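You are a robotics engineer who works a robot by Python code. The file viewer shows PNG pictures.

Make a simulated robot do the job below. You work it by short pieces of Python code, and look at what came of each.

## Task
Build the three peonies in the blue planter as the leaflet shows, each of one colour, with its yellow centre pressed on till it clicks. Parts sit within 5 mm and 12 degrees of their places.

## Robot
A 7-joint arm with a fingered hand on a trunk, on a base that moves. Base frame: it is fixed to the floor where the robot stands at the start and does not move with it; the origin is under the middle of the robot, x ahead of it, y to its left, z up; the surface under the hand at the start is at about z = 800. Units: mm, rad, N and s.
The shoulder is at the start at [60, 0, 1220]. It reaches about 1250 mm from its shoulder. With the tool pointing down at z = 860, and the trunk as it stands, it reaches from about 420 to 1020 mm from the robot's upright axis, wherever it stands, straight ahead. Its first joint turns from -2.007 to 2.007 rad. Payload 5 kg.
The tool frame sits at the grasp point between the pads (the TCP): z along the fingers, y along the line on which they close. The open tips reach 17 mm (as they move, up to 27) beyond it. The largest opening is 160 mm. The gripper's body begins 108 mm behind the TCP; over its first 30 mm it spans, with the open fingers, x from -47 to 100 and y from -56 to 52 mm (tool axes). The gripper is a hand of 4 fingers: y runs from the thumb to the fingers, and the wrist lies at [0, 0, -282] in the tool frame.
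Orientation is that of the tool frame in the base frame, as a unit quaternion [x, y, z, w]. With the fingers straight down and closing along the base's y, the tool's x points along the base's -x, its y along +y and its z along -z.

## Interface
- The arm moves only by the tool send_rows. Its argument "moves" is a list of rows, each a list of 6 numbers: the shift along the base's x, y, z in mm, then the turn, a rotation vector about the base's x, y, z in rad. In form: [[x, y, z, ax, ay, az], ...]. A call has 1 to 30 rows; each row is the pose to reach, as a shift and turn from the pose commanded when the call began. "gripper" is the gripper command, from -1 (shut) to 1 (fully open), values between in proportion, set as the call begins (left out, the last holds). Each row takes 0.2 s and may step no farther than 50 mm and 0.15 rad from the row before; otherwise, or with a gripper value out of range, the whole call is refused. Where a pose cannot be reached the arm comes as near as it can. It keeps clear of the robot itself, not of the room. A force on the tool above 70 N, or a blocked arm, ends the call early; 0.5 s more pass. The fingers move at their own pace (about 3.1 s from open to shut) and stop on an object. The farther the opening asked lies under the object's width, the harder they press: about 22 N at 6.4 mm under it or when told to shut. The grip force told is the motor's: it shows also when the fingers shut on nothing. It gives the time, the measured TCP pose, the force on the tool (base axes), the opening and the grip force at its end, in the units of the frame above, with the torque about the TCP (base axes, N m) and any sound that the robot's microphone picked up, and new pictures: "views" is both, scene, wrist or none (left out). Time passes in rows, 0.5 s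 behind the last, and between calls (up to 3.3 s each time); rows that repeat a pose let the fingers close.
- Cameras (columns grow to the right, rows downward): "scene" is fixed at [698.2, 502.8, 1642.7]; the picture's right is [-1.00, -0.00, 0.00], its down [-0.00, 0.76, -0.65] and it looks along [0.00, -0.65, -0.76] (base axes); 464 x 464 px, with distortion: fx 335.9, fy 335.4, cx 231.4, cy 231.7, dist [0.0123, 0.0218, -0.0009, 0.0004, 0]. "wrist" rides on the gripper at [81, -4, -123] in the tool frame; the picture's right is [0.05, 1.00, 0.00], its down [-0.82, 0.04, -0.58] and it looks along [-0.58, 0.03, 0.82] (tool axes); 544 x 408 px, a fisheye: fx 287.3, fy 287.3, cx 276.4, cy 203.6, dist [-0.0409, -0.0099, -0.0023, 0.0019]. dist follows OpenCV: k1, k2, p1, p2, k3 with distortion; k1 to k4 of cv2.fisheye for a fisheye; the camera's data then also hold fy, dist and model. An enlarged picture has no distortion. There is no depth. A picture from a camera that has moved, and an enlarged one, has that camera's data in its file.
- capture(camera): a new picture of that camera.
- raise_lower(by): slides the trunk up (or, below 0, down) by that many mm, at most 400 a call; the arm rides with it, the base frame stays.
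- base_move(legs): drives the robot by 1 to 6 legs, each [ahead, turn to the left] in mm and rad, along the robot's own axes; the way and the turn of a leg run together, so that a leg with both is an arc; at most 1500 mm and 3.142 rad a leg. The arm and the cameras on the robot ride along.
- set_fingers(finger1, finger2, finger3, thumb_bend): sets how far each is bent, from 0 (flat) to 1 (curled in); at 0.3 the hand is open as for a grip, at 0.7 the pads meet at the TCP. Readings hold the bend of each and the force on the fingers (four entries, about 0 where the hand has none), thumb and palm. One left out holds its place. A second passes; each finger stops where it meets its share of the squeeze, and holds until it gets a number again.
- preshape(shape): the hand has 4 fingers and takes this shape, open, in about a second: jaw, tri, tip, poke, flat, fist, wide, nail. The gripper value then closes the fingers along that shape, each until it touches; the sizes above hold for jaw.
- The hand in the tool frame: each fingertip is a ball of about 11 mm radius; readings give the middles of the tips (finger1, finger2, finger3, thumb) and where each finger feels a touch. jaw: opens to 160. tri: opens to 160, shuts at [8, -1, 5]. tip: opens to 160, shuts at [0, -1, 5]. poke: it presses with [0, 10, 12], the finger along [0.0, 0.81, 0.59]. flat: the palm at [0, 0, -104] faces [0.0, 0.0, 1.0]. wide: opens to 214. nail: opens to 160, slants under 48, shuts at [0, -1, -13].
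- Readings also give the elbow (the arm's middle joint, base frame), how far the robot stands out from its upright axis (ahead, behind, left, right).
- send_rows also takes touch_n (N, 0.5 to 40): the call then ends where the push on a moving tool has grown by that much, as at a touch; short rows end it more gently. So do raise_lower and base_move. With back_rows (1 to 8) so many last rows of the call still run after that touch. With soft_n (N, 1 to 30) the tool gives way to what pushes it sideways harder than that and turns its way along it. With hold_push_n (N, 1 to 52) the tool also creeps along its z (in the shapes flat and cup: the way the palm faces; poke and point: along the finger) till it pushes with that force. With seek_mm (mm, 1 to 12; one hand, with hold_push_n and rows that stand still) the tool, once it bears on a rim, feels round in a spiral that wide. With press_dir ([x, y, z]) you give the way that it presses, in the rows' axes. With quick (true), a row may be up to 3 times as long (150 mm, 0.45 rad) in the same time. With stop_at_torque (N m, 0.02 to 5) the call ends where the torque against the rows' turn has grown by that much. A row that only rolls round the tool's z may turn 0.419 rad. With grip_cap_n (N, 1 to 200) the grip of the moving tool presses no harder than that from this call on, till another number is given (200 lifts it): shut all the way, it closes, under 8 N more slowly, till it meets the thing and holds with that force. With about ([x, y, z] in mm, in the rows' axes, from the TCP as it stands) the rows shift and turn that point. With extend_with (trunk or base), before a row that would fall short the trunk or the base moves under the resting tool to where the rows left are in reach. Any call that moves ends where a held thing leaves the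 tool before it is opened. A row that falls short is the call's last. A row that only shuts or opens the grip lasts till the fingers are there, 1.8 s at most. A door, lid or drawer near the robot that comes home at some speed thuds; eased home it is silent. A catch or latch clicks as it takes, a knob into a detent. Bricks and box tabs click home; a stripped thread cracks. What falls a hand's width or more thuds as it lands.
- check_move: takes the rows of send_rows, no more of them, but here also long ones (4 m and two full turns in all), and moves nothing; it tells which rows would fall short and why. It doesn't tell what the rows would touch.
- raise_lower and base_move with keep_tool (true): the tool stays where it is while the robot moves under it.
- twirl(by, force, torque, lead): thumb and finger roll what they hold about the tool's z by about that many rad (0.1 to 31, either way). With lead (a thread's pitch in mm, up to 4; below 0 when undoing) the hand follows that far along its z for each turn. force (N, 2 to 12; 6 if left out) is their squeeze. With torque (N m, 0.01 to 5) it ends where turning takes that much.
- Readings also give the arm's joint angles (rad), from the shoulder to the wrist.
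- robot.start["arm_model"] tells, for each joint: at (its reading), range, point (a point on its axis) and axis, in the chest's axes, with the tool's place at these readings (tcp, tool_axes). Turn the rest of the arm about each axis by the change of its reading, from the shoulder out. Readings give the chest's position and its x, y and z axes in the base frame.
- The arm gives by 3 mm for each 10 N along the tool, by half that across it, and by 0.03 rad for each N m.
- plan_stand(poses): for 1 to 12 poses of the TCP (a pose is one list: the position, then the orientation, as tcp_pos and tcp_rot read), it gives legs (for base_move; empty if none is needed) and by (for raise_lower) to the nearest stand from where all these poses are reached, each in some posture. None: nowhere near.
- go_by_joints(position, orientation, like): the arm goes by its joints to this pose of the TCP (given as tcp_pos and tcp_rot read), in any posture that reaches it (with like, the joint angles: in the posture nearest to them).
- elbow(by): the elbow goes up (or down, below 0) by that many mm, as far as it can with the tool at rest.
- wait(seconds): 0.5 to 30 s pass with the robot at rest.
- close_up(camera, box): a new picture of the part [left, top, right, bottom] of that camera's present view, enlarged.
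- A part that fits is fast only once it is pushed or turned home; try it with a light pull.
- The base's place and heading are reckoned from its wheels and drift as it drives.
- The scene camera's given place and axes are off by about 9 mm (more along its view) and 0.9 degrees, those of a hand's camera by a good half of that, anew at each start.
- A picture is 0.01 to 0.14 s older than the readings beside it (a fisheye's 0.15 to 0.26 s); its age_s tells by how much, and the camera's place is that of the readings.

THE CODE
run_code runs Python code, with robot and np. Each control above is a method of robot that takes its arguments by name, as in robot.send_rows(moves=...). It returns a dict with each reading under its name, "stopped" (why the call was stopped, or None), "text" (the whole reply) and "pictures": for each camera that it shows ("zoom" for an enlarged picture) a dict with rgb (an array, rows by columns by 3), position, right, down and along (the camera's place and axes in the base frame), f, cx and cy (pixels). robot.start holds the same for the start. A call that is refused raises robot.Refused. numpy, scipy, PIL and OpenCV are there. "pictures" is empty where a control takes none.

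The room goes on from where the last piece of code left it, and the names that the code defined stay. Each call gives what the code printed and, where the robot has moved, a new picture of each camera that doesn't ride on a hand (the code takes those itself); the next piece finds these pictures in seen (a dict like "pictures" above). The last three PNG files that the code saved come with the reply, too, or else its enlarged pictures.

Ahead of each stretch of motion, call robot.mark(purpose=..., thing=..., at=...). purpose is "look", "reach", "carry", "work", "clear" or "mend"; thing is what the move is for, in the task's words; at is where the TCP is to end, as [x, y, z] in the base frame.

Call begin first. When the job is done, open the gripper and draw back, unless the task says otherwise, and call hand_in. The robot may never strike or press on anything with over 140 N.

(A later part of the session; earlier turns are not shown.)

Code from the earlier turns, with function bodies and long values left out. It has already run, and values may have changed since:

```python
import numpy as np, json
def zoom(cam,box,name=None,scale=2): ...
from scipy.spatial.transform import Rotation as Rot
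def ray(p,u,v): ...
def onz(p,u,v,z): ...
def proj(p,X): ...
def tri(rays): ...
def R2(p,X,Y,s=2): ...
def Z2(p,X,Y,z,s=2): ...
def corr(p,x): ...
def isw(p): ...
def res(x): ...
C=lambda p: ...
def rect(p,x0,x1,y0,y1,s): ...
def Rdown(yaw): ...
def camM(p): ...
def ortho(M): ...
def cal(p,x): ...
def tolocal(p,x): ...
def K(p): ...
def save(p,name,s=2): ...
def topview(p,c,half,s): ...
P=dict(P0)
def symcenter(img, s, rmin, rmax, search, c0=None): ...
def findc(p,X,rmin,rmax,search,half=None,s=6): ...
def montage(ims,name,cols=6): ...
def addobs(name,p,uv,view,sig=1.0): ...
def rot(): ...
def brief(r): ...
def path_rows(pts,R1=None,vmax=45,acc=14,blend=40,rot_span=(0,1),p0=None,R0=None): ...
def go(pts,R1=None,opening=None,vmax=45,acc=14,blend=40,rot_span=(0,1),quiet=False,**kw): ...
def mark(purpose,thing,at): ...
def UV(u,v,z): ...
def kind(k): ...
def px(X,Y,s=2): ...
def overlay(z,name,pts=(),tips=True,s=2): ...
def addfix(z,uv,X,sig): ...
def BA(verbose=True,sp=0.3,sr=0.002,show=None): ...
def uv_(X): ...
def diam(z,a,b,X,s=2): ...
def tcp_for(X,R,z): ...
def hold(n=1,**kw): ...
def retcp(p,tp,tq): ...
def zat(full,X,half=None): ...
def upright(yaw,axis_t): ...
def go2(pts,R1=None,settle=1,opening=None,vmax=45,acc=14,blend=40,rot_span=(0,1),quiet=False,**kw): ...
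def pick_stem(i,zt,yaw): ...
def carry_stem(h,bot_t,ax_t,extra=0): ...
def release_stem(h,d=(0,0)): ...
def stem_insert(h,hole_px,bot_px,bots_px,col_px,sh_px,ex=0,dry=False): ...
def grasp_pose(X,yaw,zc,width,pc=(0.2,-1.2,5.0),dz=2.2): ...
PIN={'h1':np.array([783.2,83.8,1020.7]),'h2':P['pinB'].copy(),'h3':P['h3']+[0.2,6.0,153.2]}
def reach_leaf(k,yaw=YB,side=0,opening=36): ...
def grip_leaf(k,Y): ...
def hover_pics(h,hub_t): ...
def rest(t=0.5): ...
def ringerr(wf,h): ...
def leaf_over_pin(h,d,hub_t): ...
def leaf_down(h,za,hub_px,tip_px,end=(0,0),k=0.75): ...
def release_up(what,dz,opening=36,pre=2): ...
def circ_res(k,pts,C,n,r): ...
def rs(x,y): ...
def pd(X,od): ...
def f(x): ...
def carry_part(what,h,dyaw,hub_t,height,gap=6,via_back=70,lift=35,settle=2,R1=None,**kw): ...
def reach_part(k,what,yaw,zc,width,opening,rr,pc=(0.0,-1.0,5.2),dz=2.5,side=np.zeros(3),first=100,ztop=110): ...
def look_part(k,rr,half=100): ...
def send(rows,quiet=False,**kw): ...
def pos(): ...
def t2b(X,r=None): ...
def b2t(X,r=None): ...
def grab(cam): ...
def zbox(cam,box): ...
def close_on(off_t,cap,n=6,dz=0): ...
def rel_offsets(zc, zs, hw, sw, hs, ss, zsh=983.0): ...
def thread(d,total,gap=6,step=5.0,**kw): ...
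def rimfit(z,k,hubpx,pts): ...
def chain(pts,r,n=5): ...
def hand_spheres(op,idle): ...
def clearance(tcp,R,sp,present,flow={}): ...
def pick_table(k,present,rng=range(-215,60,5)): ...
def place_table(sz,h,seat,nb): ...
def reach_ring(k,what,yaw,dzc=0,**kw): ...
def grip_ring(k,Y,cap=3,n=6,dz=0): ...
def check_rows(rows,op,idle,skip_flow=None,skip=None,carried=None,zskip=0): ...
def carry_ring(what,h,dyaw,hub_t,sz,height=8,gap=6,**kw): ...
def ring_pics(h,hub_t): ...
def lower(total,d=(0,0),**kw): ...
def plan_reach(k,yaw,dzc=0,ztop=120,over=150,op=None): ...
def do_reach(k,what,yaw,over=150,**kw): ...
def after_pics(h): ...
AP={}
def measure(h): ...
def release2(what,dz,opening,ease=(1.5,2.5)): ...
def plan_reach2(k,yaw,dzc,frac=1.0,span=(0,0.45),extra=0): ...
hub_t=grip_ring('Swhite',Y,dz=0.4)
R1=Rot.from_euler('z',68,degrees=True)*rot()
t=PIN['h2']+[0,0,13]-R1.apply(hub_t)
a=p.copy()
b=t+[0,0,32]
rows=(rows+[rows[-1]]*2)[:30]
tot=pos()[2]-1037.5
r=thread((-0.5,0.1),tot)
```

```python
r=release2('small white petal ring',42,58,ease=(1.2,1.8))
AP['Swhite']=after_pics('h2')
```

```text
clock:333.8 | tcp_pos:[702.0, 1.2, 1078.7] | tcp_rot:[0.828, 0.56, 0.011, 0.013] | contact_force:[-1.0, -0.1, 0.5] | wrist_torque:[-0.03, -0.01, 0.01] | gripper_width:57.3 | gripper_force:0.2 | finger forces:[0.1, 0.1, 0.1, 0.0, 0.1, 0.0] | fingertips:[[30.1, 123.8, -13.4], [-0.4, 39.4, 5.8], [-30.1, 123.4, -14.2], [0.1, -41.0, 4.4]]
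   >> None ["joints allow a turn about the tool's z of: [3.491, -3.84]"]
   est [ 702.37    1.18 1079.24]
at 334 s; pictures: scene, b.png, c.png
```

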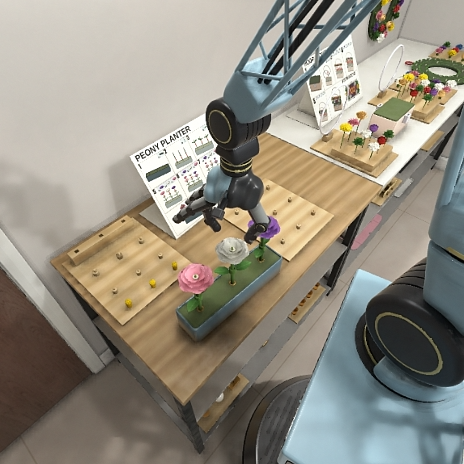

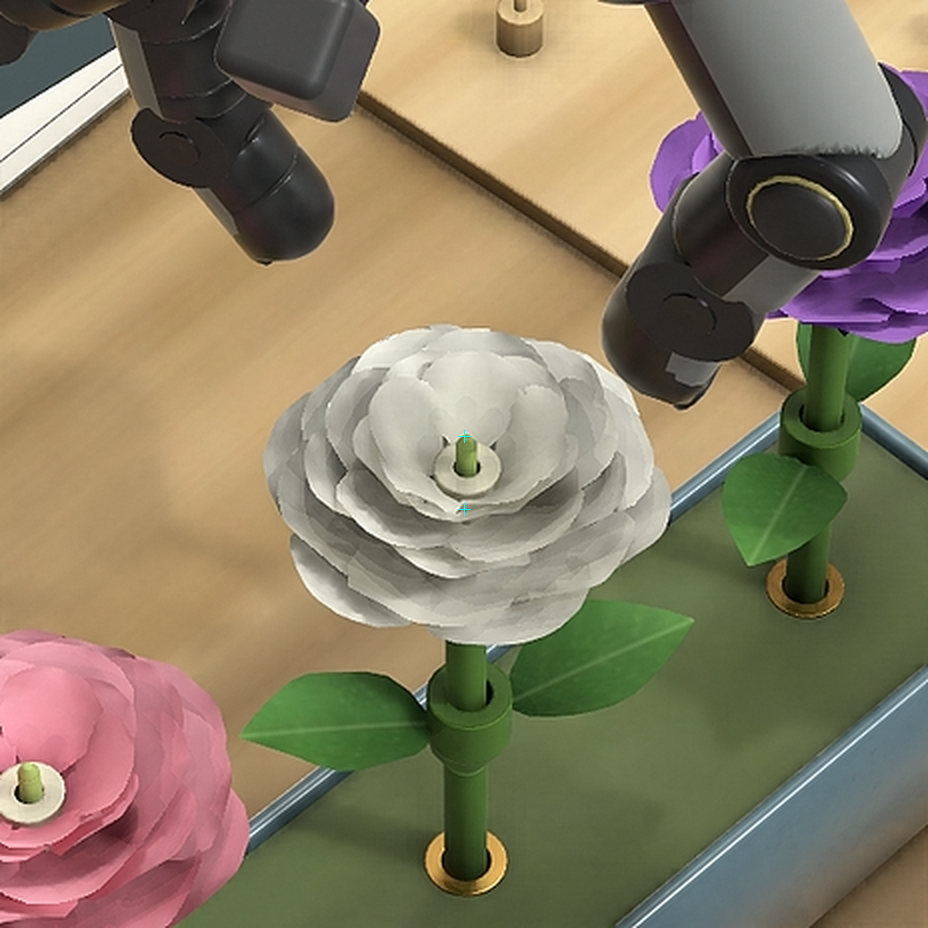

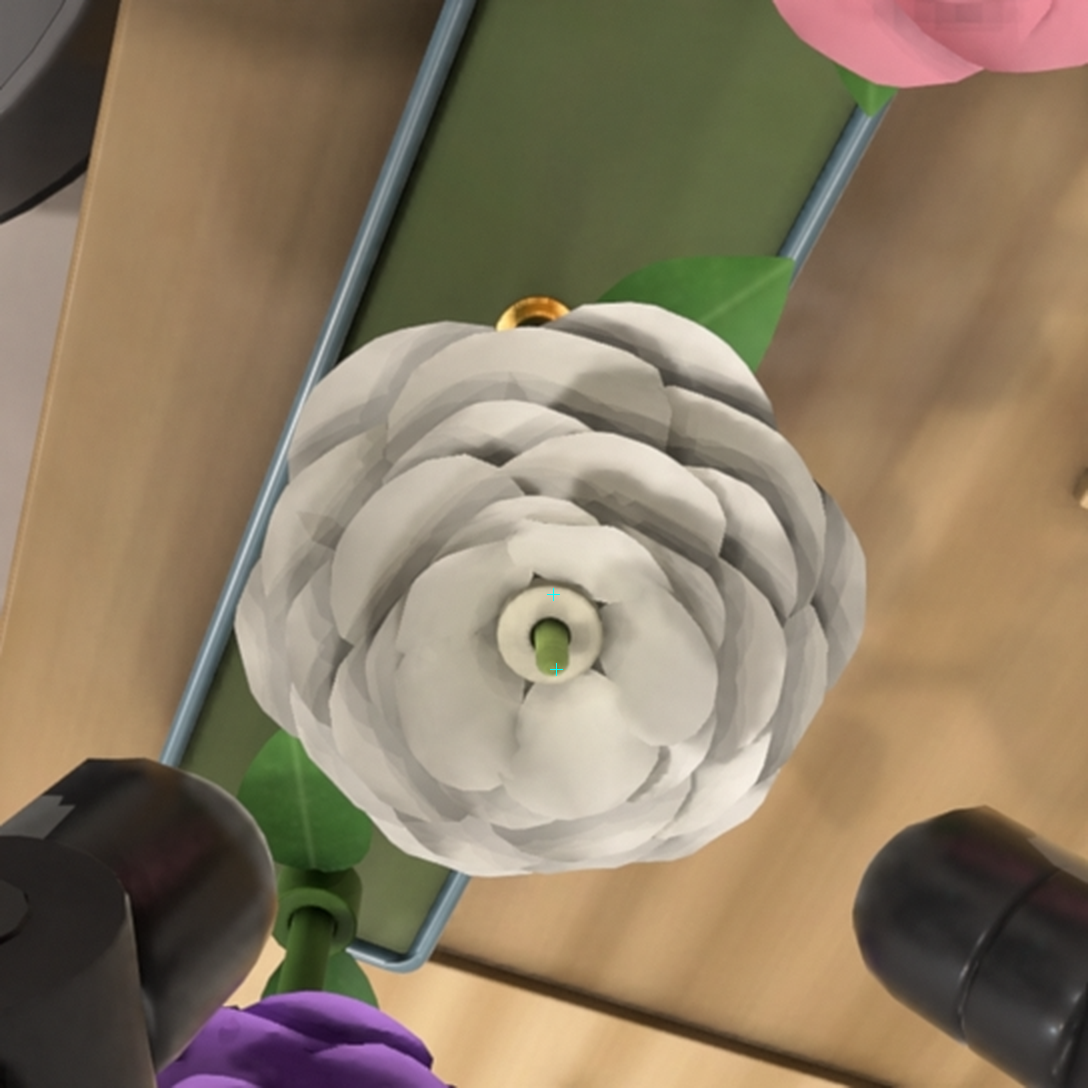

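```python
sf=grab('scene'); wf=grab('wrist')
C0=[UV(u,700,830) for u in (511,595,679)]
print(C0)
zsC=zat(sf,C0[1],39); overlay(zsC,'a.png',C0,tips=False)
zwC=zat(wf,C0[1],70); overlay(zwC,'b.png',C0,tips=False)
save(wf,'c.png')
```

```text
[array([863.92, -69.06, 830.  ]), array([918.69,  -5.38, 830.  ]), array([973.47,  58.3 , 830.  ])]
at 334 s; pictures: a.png, b.png, c.png
```

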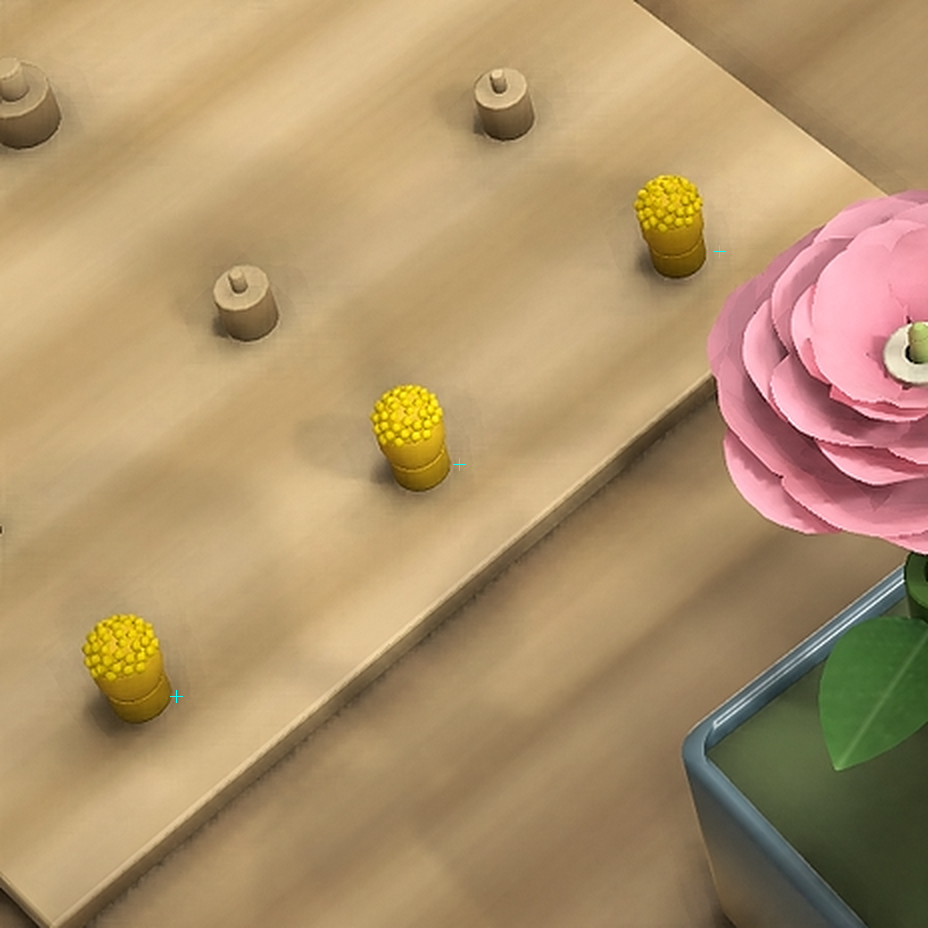

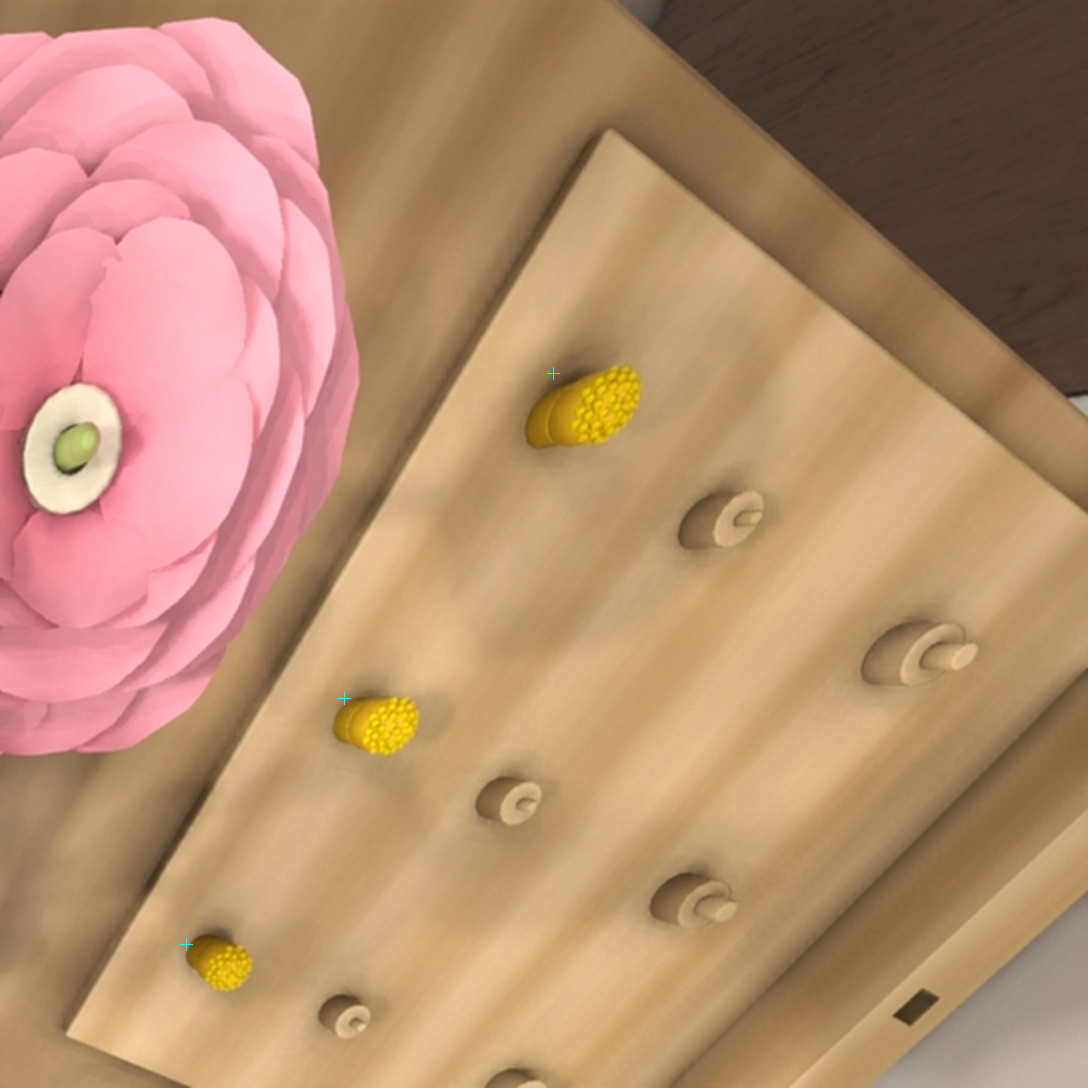

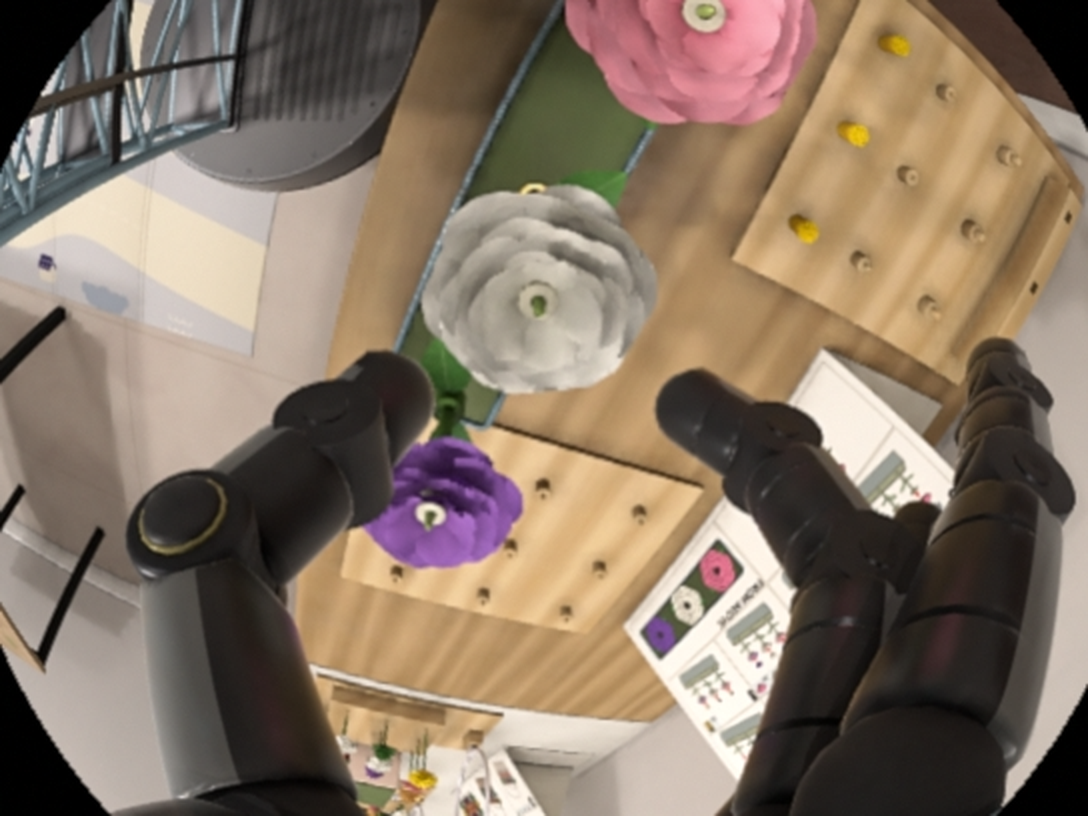

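```python
ks,kw_=K(zsC),K(zwC)
for s_,w_,b_ in zip([(669,204),(407,415),(121,647)],[(228,967),(391,725),(609,404)],[(679,278),(421,491),(141,722)]):
    X,e=tri([R2(ks,*s_),R2(kw_,*w_)]); B=Z2(ks,*b_,808)
    print('top',X,np.round(e,2),'front foot',B, 'scene@836',Z2(ks,*s_,836),'wrist@836',Z2(kw_,*w_,836))
# widths
print(np.linalg.norm(Z2(ks,371,417,836)-Z2(ks,443,417,836)), np.linalg.norm(Z2(ks,388,470,811)-Z2(ks,450,465,811)),np.linalg.norm(Z2(ks,380,447,824)-Z2(ks,446,440,824)))
print('sepal peg',Z2(ks,242,285,821),Z2(ks,501,88,821),P['sep2'],P['sep3'])
print(tri([R2(ks,242,285),R2(kw_,521,803)]),tri([R2(ks,501,88),R2(kw_,352,1020)]))
from PIL import Image
im=zsC['rgb']; h=im.shape[0]; s=928/h
c=Image.fromarray(im).crop((int(340/s),int(365/s),int(480/s),int(505/s))).resize((840,840),Image.BICUBIC); c.save('a.png')
c=Image.fromarray(zwC['rgb']); s=1088/c.size[0]; c=c.crop((int(510/s),int(335/s),int(660/s),int(485/s))).resize((840,840),Image.BICUBIC); c.save('b.png')
zl=zat(sf,UV(330,900,950),39); save(zl,'c.png')
```

```text
top [878.33 -82.95 830.71] [0.07 0.07] front foot [877.85 -76.28 808.  ] scene@836 [877.19 -79.14 836.  ] wrist@836 [876.06 -80.49 836.  ]
top [933.4  -18.23 831.19] [0.05 0.05] front foot [932.91 -11.43 808.  ] scene@836 [932.02 -15.13 836.  ] wrist@836 [930.62 -16.87 836.  ]
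top [988.8   46.35 831.25] [0.33 0.33] front foot [987.72  53.08 808.  ] scene@836 [986.79  49.35 836.  ] wrist@836 [985.71  46.64 836.  ]
17.387335640089248 15.12167257261036 15.898509334538781
sepal peg [985.04 -62.93 821.  ] [ 929.84 -126.95  821.  ] [985.04 -62.8  828.16] [ 929.9  -127.54  828.13]
(array([984.34, -61.59, 822.75]), [0.10633636352905323, 0.10633636352909284]) (array([ 929.4 , -125.99,  821.82]), [0.29501369707141906, 0.29501369707134395])
at 334 s; pictures: a.png, b.png, c.png
```

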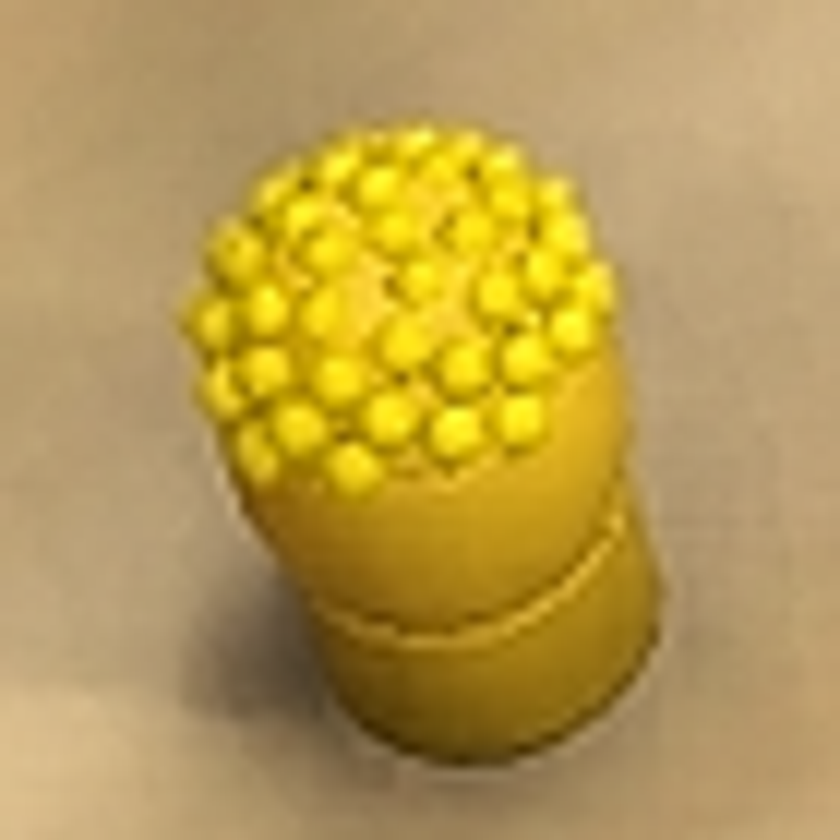

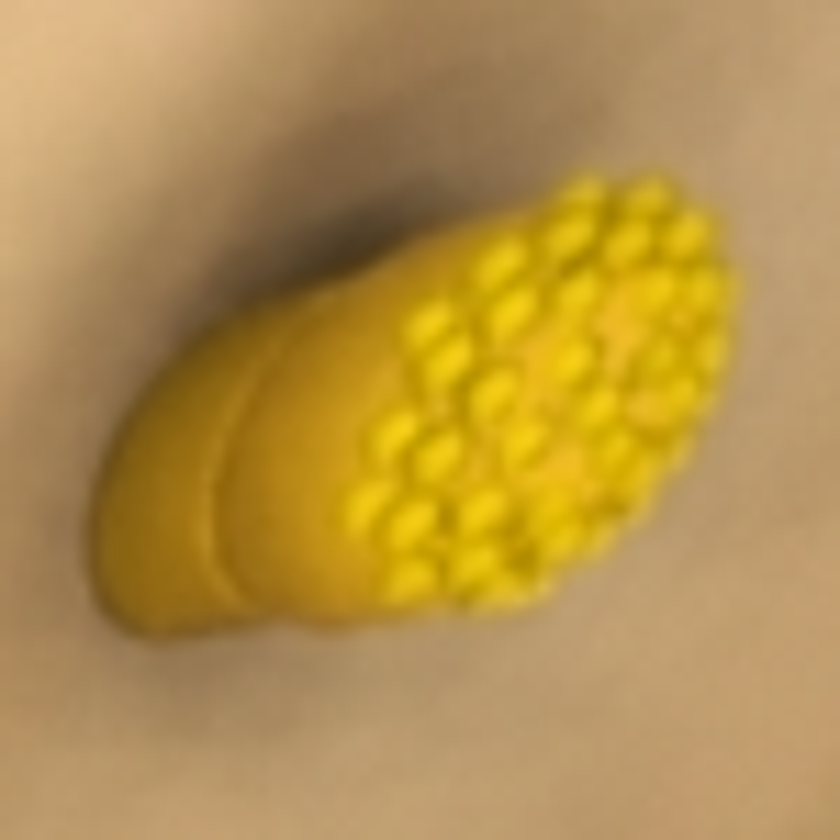

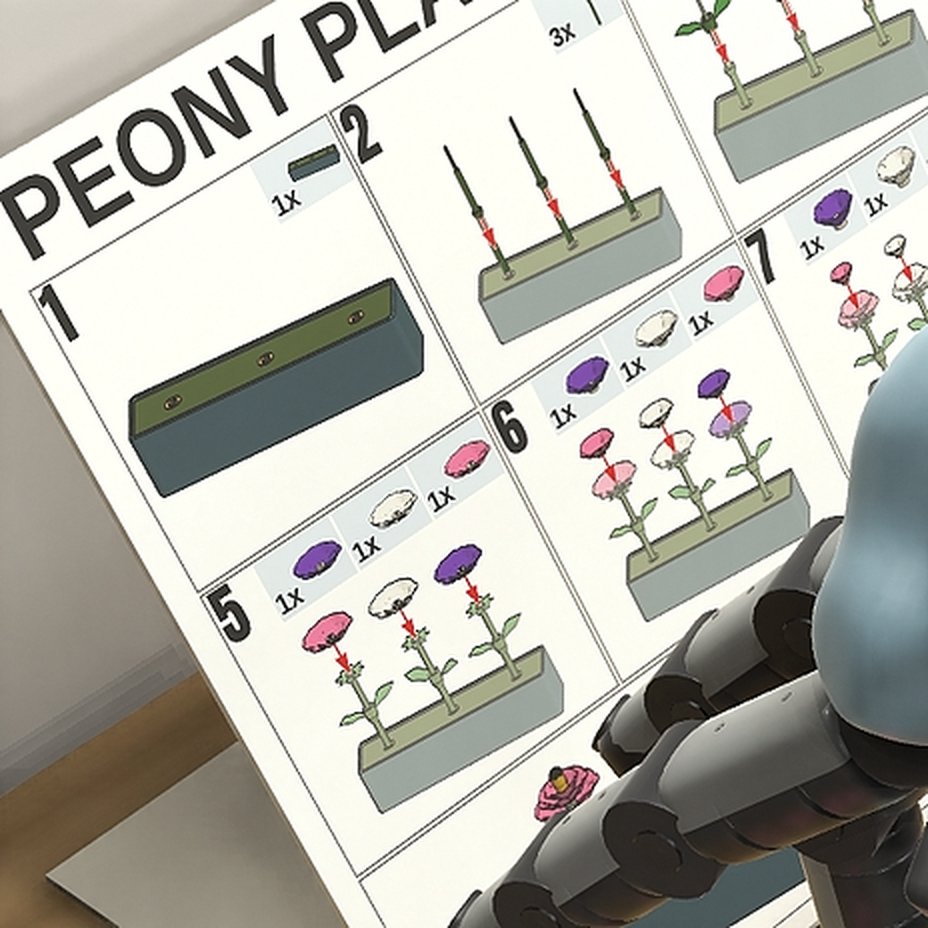

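```python
P['y3']=np.array([878.3,-83.4,830.0]); P['y2']=np.array([933.4,-18.6,830.0]); P['y1']=np.array([988.5,46.2,830.0])
ypresent=['y1','y2','y3']
def pegclear(rows,op,idle,skip):
    p0,R0=pos(),rot(); sp=hand_spheres(op,idle); worst=(99,None)
    for a in rows:
        a=np.array(a); X=p0+a[:3]+(Rot.from_rotvec(a[3:])*R0).apply(sp[:,:3])
        obs=[(k,7.5,828.5) for k in('sep1','sep2','sep3')]+[(k,9,836) for k in('leaf1','leaf2','leaf3')]+[(k,9,834) for k in ypresent if k!=skip]
        for k,rad,z1 in obs:
            dr=np.linalg.norm(X[:,:2]-P[k][:2],axis=1)-rad; dz=X[:,2]-z1
            c=(np.hypot(np.maximum(dr,0),np.maximum(dz,0))+np.minimum(np.maximum(dr,dz),0)-sp[:,3]).min()
            if c<worst[0]: worst=(round(c,1),k)
    return worst
def plan_centre(k,yaw,zc=828.5):
    g,Rg=grasp_pose(P[k],yaw,zc,16,pc=(0.0,-1.0,5.0),dz=2.2)
    p=pos(); dirn=g-p; dirn[2]=0; L=np.linalg.norm(dirn); dirn/=L
    rows=path_rows([p+dirn*(L-75)+[0,0,3],g+[0,0,110],g+[0,0,40],g],Rg,42,10,[55,55,20],(0.0,0.65))
    return (rows+[rows[-1]]*2)[:30],g
for k in ('y3','y2','y1'):
  for yaw in (-105,-112,-120,-130,-140,-150):
    rows,g=plan_centre(k,yaw)
    print(k,yaw,len(rows),check_rows(rows,34,0),pegclear(rows,34,0,k),pegclear(rows[-1:],16,1,k))
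```

```text
y3 -105 15 (np.float64(30.8), 'flh2', 3) (np.float64(19.5), 'sep3') (np.float64(4.8), 'sep2')
y3 -112 15 (np.float64(30.8), 'flh2', 3) (np.float64(16.1), 'sep3') (np.float64(15.7), 'sep2')
y3 -120 15 (np.float64(30.8), 'flh2', 3) (np.float64(13.3), 'sep3') (np.float64(17.9), 'sep3')
y3 -130 15 (np.float64(30.8), 'flh2', 3) (np.float64(11.9), 'sep3') (np.float64(16.7), 'sep3')
y3 -140 15 (np.float64(30.8), 'flh2', 3) (np.float64(13.0), 'sep3') (np.float64(17.7), 'sep3')
y3 -150 15 (np.float64(-6.0), 'leaflet', 12) (np.float64(16.5), 'sep3') (np.float64(20.5), 'sep3')
y2 -105 16 (np.float64(30.8), 'flh2', 0) (np.float64(19.6), 'sep2') (np.float64(4.8), 'sep1')
y2 -112 16 (np.float64(30.8), 'flh2', 0) (np.float64(16.2), 'sep2') (np.float64(15.6), 'sep1')
y2 -120 16 (np.float64(30.8), 'flh2', 0) (np.float64(13.4), 'sep2') (np.float64(17.9), 'sep2')
y2 -130 16 (np.float64(30.8), 'flh2', 0) (np.float64(12.0), 'sep2') (np.float64(16.8), 'sep2')
y2 -140 16 (np.float64(30.8), 'flh2', 0) (np.float64(13.1), 'sep2') (np.float64(17.7), 'sep2')
y2 -150 16 (np.float64(30.8), 'flh2', 0) (np.float64(16.6), 'sep2') (np.float64(13.9), 'sep3')
y1 -105 17 (np.float64(30.8), 'flh2', 0) (np.float64(19.6), 'sep1') (np.float64(23.2), 'sep1')
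y1 -112 17 (np.float64(30.8), 'flh2', 0) (np.float64(16.2), 'sep1') (np.float64(20.3), 'sep1')
y1 -120 17 (np.float64(30.8), 'flh2', 0) (np.float64(13.4), 'sep1') (np.float64(18.0), 'sep1')
y1 -130 17 (np.float64(30.8), 'flh2', 0) (np.float64(12.0), 'sep1') (np.float64(16.8), 'sep1')
y1 -140 17 (np.float64(30.8), 'flh2', 0) (np.float64(13.1), 'sep1') (np.float64(17.7), 'sep1')
y1 -150 17 (np.float64(30.8), 'flh2', 0) (np.float64(16.5), 'sep1') (np.float64(13.8), 'sep2')
at 334 s; pictures: none, as the robot has not moved
```

```python
rows,g=plan_centre('y3',-115)
print(check_rows(rows,32,1),pegclear(rows,32,1,'y3'))
mark('reach','yellow centre',g)
r=send(rows,gripper=32/80-1)
```

```text
(np.float64(30.9), 'flh2', 3) (np.float64(15.4), 'sep3')
clock:337.2 | tcp_pos:[878.4, -83.4, 834.9] | tcp_rot:[0.845, 0.534, 0.014, 0.025] | contact_force:[0.3, 0.0, 0.1] | wrist_torque:[0.02, 0.0, 0.02] | gripper_width:30.7 | gripper_force:0.1 | finger forces:[0.1, 0.0, 0.1, 0.0, 0.1, 0.1] | fingertips:[[29.5, 124.9, -15.4], [0.2, 26.1, 6.3], [-29.9, 124.6, -14.6], [-0.1, -29.3, 4.4]]
   >> None ['mean force: [0.09, -0.08, -0.48]', "joints allow a turn about the tool's z of: [4.189, -3.84]"]
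   est [878.78 -83.61 833.95]
at 337 s; pictures: scene
```

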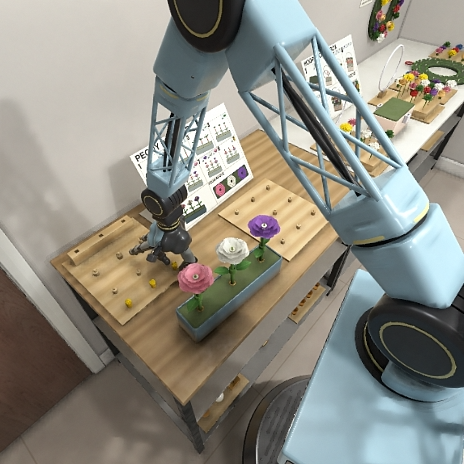

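```python
def circ(X,rad,n=12):
    return [np.array(X)+[rad*np.cos(a),rad*np.sin(a),0] for a in np.linspace(0,2*np.pi,n,endpoint=False)]
wf=grab('wrist'); sf=grab('scene')
X=P['y3']; za=zat(wf,X-[0,0,8],56); overlay(za,'a.png',[X]+circ(X-[0,0,22],7.5))
zs=zat(sf,X); overlay(zs,'b.png',[X,X-[0,0,22]],tips=False)
```

```text
at 337 s; pictures: a.png, b.png
```

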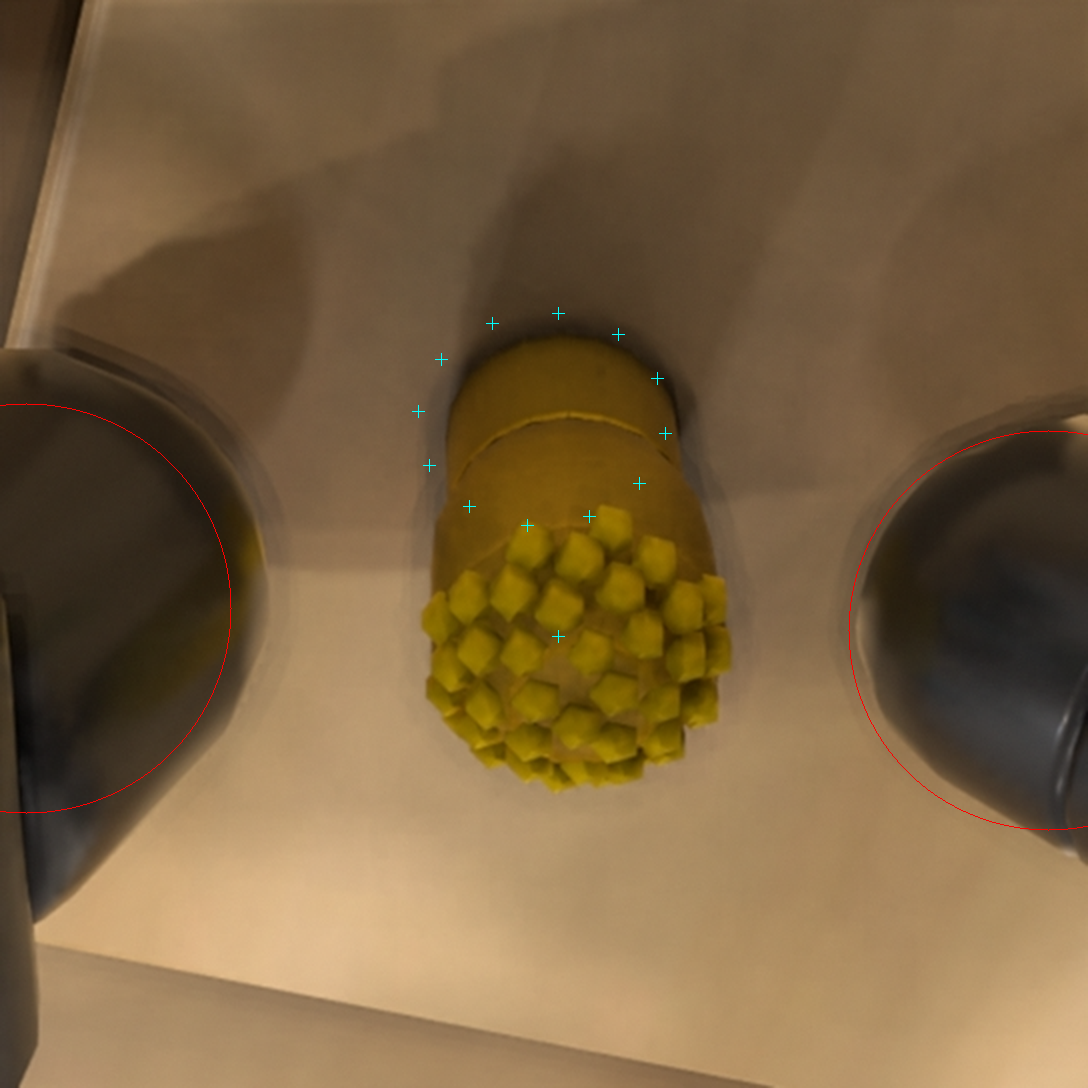

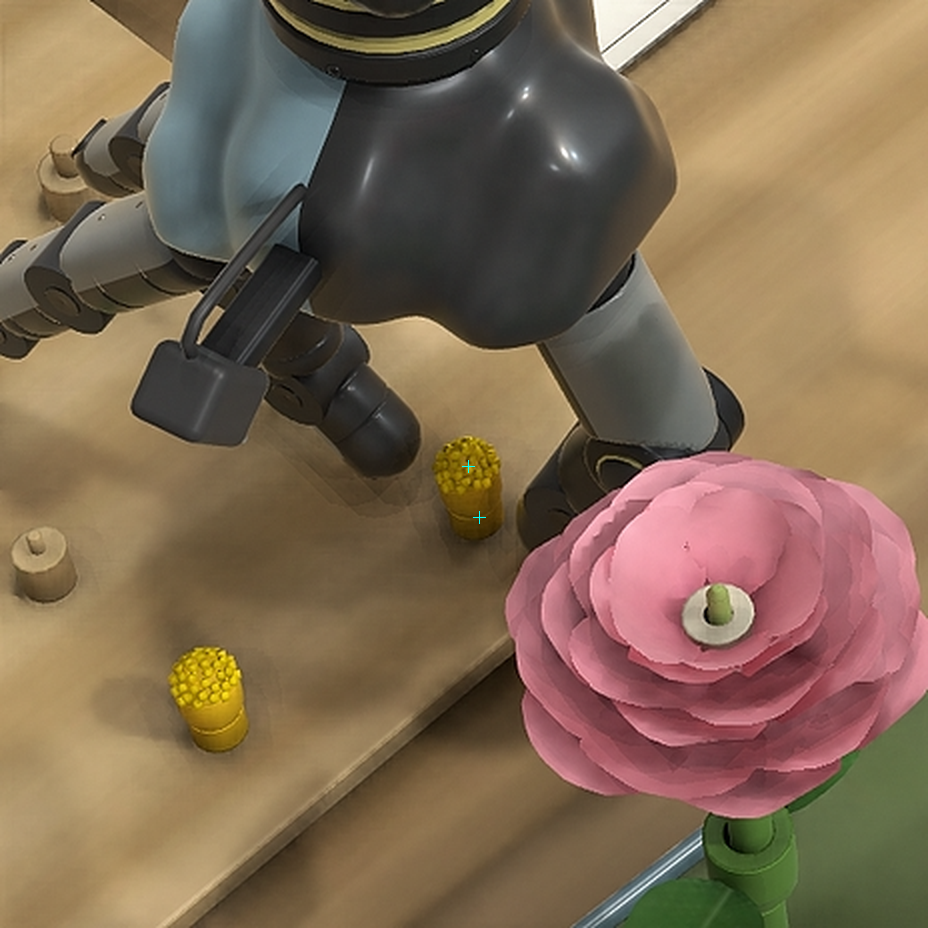

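```python
k=K(za)
F=0.5*(Z2(k,447,432,808)+Z2(k,679,442,808)); Ff=Z2(k,566,337,808); ex=rot().apply([1,0,0]); ex[2]=0; ex/=np.linalg.norm(ex)
print('foot',F,'front',Ff,'centre from front',Ff-7*ex,'dia',np.linalg.norm(Z2(k,447,432,808)-Z2(k,679,442,808)))
A=Ff-7*ex
def zof(px,off):
    zz=np.arange(800,845,0.1); d=[abs((Z2(k,*px,z)-A)@ex-off) for z in zz]; return zz[np.argmin(d)]
print('seam',zof((568,413),7),'beads front',zof((590,545),7.3),'beads centre',zof((577,668),0),'back',zof((575,785),-7),'widest',zof((575,590),0))
print('in tool',b2t(A+[0,0,20.5]), 'A',A)
```

```text
foot [879.06 -84.92 808.  ] front [881.88 -78.57 808.  ] centre from front [878.88 -84.89 808.  ] dia 14.134400812648297
seam 816.6000000000038 beads front 830.4000000000069 beads centre 831.4000000000071 back 832.7000000000074 widest 824.1000000000055
in tool [-1.1   0.33  5.49] A [878.88 -84.89 808.  ]
at 337 s; pictures: none, as the robot has not moved
```

```python
off=b2t(A+[0,0,20.5])-np.array([0,-0.6,0])
r=close_on(off*0.9,3,n=6)
print(r['touch'],r['fingertips'],pos())
wf=grab('wrist'); za=zat(wf,A+[0,0,14],56); overlay(za,'a.png',[A+[0,0,23.4]]+circ(A,7))
```

```text
clock:339.4 | tcp_pos:[879.2, -85.0, 833.5] | tcp_rot:[0.845, 0.534, 0.014, 0.025] | contact_force:[0.0, 1.1, -1.1] | wrist_torque:[0.0, 0.01, 0.02] | gripper_width:11.7 | gripper_force:2.8 | finger forces:[0.0, 2.9, 0.0, 0.1, 3.5, 0.0] | fingertips:[[29.5, 111.6, -4.1], [-0.4, 17.3, 6.3], [-30.4, 112.1, -5.2], [-0.5, -18.4, 4.6]]
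   >> None ['mean force: [-0.42, 0.46, -0.14]', 'touch: [-, [1.9, 9.2, 5.7], -, [-0.5, -7.4, 5.5]]', "joints allow a turn about the tool's z of: [4.189, -3.84]"]
   est [879.14 -84.9  833.82]
[None, [1.9, 9.2, 5.7], None, [-0.5, -7.4, 5.5]] [[29.5, 111.6, -4.1], [-0.4, 17.3, 6.3], [-30.4, 112.1, -5.2], [-0.5, -18.4, 4.6]] [879.14 -84.9  833.82]
at 339 s; pictures: scene, a.png
```

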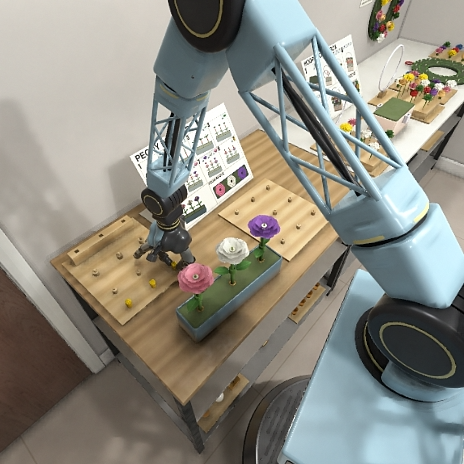

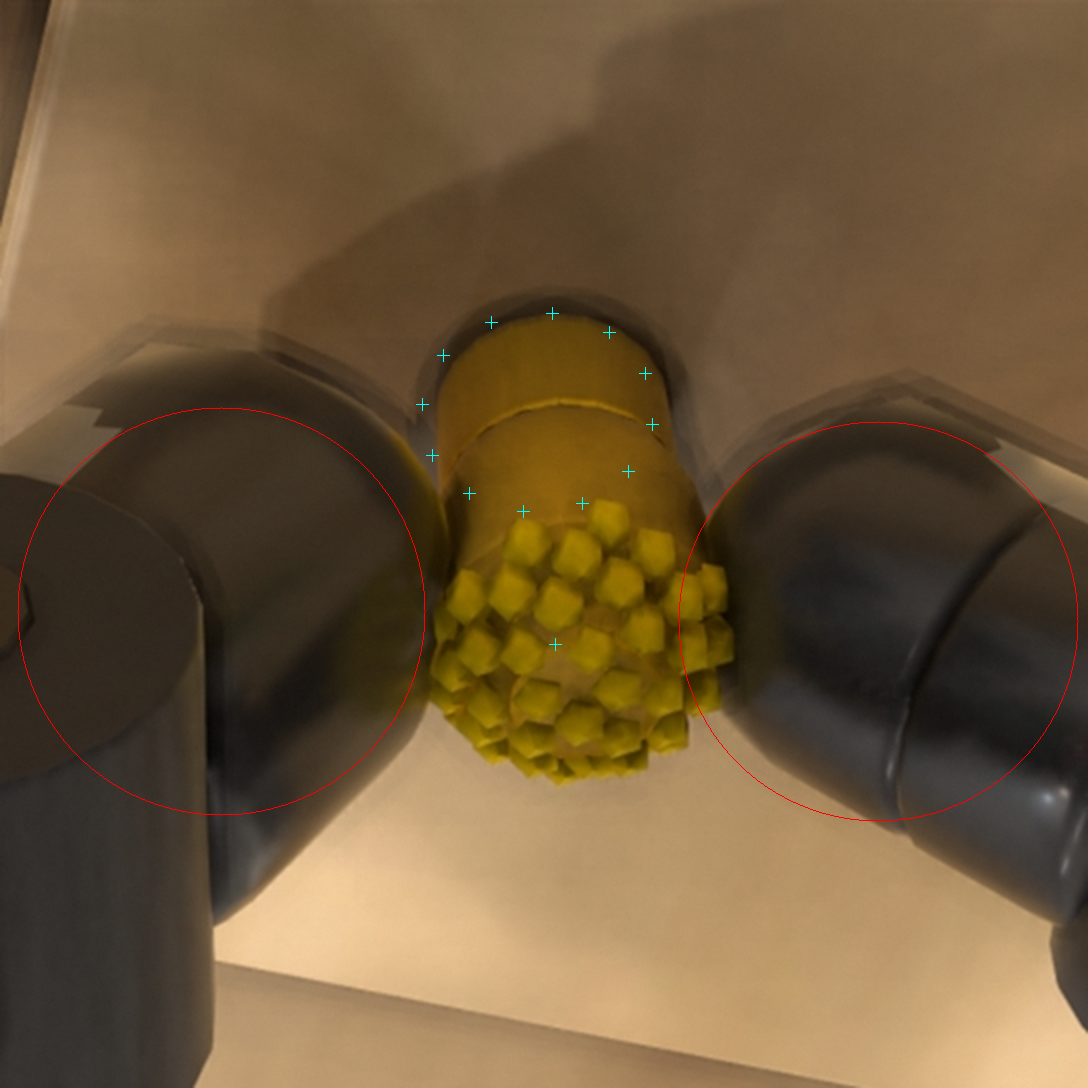

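```python
k=K(za)
Ff=Z2(k,557,315,808); F=0.5*(Z2(k,438,410,808)+Z2(k,672,420,808)); print(b2t(Ff-7*ex),b2t(F))
foot_t=0.5*(b2t(Ff-7*ex)+b2t(F)); top_t=b2t(Z2(k,579,662,831.4)); print('foot',foot_t,'top',top_t,'axis in base',rot().apply(top_t-foot_t))
def carry_centre(h,foot_t,gap=14,**kw):
    t=PIN[h]+[0,0,gap]-rot().apply(foot_t); p=pos()
    dirn=t-p; dirn[2]=0; L=np.linalg.norm(dirn); dirn/=L
    zc=t[2]+22; a=p+dirn*np.clip(np.min([np.linalg.norm((P[x]-p)[:2]) for x in('h1','h2','h3')])-150,0,L*0.5); a[2]=zc; b=t.copy(); b[2]=zc
    rows=[[0,0,3,0,0,0]]+path_rows([p+[0,0,95],a,b,t],None,42,9,[50,70,22]); rows=(rows+[rows[-1]]*2)[:30]
    w_=check_rows(rows,16,1,skip_flow=h,carried=(7,foot_t-[0,0,8])); print(len(rows),'rows, clearance',w_); assert w_[0]>2.5
    mark('carry','yellow centre',t)
    return send(rows,**kw)
ypresent.remove('y3')
r=carry_centre('h3',foot_t,grip_cap_n=5)
```

```text
[-0.16 -0.87 25.81] [-0.05 -0.63 25.83]
foot [-0.11 -0.75 25.82] top [-1.27  0.98  2.48] axis in base [-0.12 -1.15 23.4 ]
18 rows, clearance (np.float64(24.3), 'flh3', 13)
clock:343.2 | tcp_pos:[619.6, -78.8, 1060.5] | tcp_rot:[0.845, 0.534, 0.014, 0.025] | contact_force:[-0.2, 0.6, -0.3] | wrist_torque:[-0.04, -0.01, 0.0] | gripper_width:12.2 | gripper_force:5.1 | finger forces:[0.0, 4.9, 0.0, 0.1, 4.7, 0.0] | fingertips:[[30.1, 101.3, 2.2], [-0.4, 17.3, 6.3], [-29.3, 101.3, 2.2], [-0.5, -18.4, 4.6]]
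   >> None ['mean force: [-0.13, 0.08, -0.25]', 'touch: [-, [0.9, 9.4, 4.5], -, [-1.0, -7.1, 5.0]]', "joints allow a turn about the tool's z of: [4.712, -3.491]"]
   est [ 620.03  -78.81 1060.44]
at 343 s; pictures: scene
```

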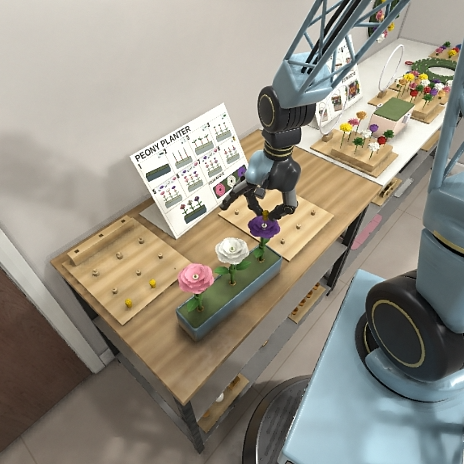

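```python
def centre_pics(h):
    wf=grab('wrist'); sf=grab('scene'); F=t2b(foot_t)
    za=zat(wf,0.5*(F+PIN[h])+[0,0,6],60); overlay(za,'a.png',[PIN[h],PIN[h]-[0,0,10.2],t2b(top_t)]+circ(F,7),tips=False)
    zs=zat(sf,PIN[h]+[0,0,10]); overlay(zs,'b.png',[PIN[h],PIN[h]-[0,0,10.2],t2b(top_t),F+[0,7,0]],tips=False)
    return za,zs
za,zs=centre_pics('h3')
```

```text
at 343 s; pictures: a.png, b.png
```

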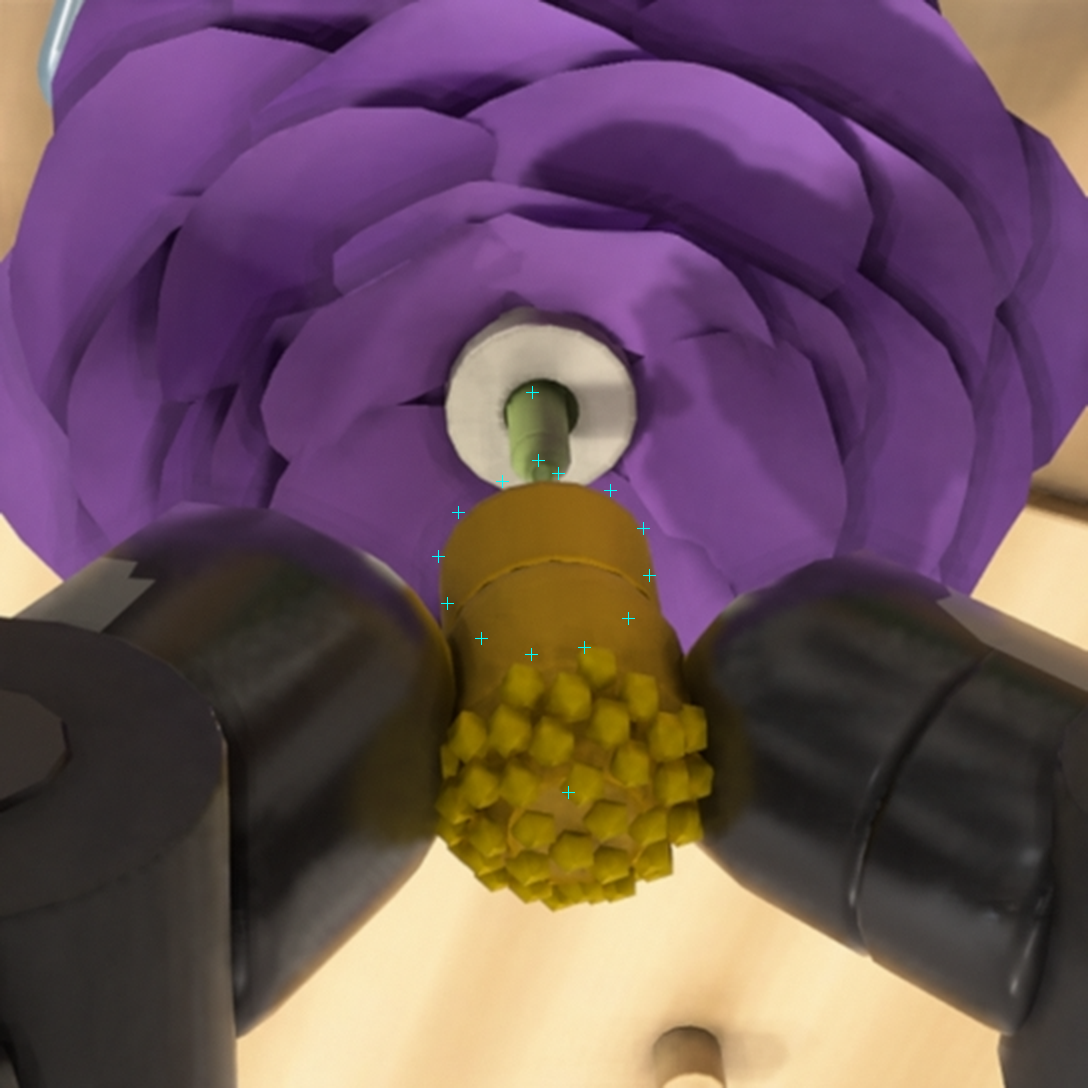

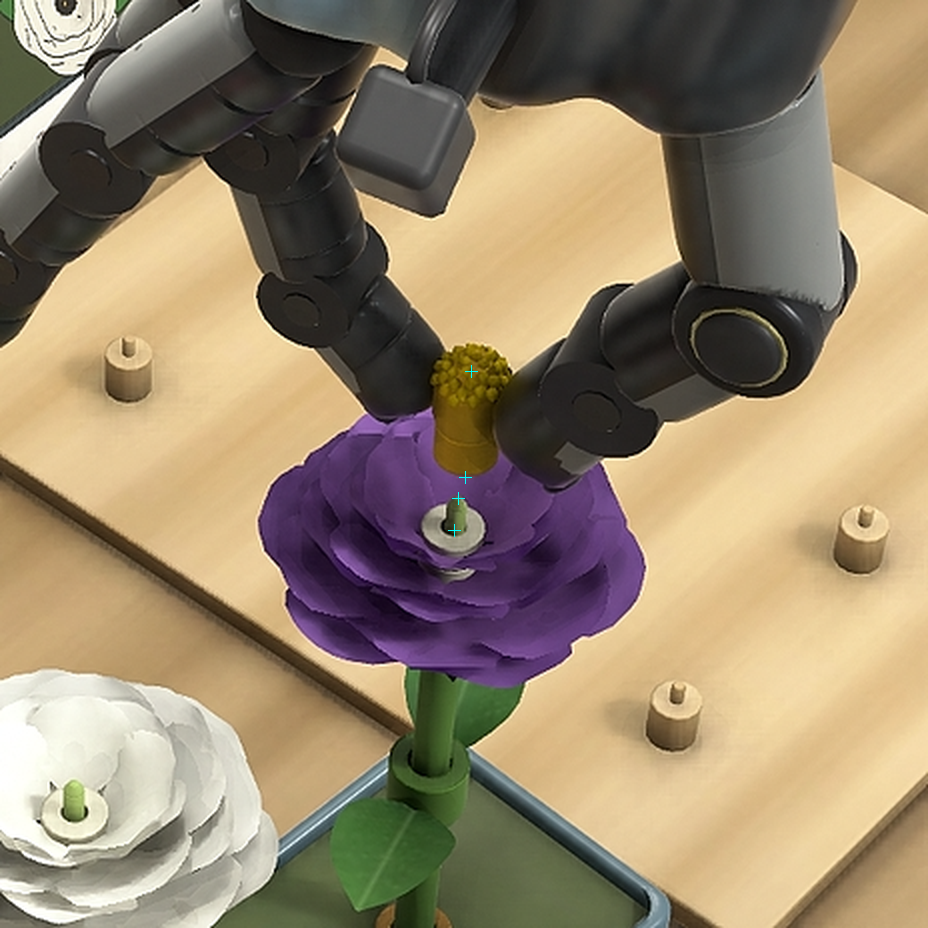

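```python
d=-0.25*ex[:2]
tot=pos()[2]-1036.0
zz=[1.5,4.5,8.5,12,14.5,16.5,18]; 
while zz[-1]<tot: zz.append(min(tot,zz[-1]+1.0))
rows=[[d[0],d[1],-z_,0,0,0] for z_ in zz]
mark('carry','yellow centre',pos()+[d[0],d[1],-tot+4])
r=send(rows,touch_n=2.5)
print(r['text'][:200],r['contact_force'],r['touch'])
za,zs=centre_pics('h3')
```

```text
clock:345.4 | tcp_pos:[621.7, -78.9, 1042.6] | tcp_rot:[0.845, 0.534, 0.014, 0.025] | contact_force:[0.4, 0.1, 0.5] | wrist_torque:[0.01, -0.04, 0.0] | gripper_width:12.5 | gripper_force:5.2 | finger forces:[0.0, 6.6, 0.0, 0.1, 7.1, 0.0] | fingertips:[[30.1, 101.3, 2.2], [-0.4, 17.3, 6.3], [-29.3, 101.3, 2.2], [0.6, -17.0, 4.1]]
   >> stopped in row 8: the force on the tool changed by as much as was asked; the commanded pose now lies on the row's line, as far along as the tool got ['touch: [-, [-0.1, 9.9, 7.1], -, [-1.1, -9.7, 6.4]]', "joints allow a turn about the tool's z of: [4.712, -3.491]", "stopped in row 8: the force on the tool changed by as much as was asked; the commanded pose now lies on the row's line, as far along as the tool got"]
   est [ 620.81  -78.97 1042.6 ]
clock: 345.4
tcp_pos: [621.7, -78.9, 1042.6]
tcp_rot: [0.845, 0.534, 0.014, 0.025]
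contact_force: [0.4, 0.1, 0.5]
wrist_torque: [0.01, -0.04, 0.0]
gripper_width: 12.5
gripper_force: 5.2
shape: tip
ben [0.4, 0.1, 0.5] [None, [-0.1, 9.9, 7.1], None, [-1.1, -9.7, 6.4]]
at 345 s; pictures: scene, a.png, b.png
```

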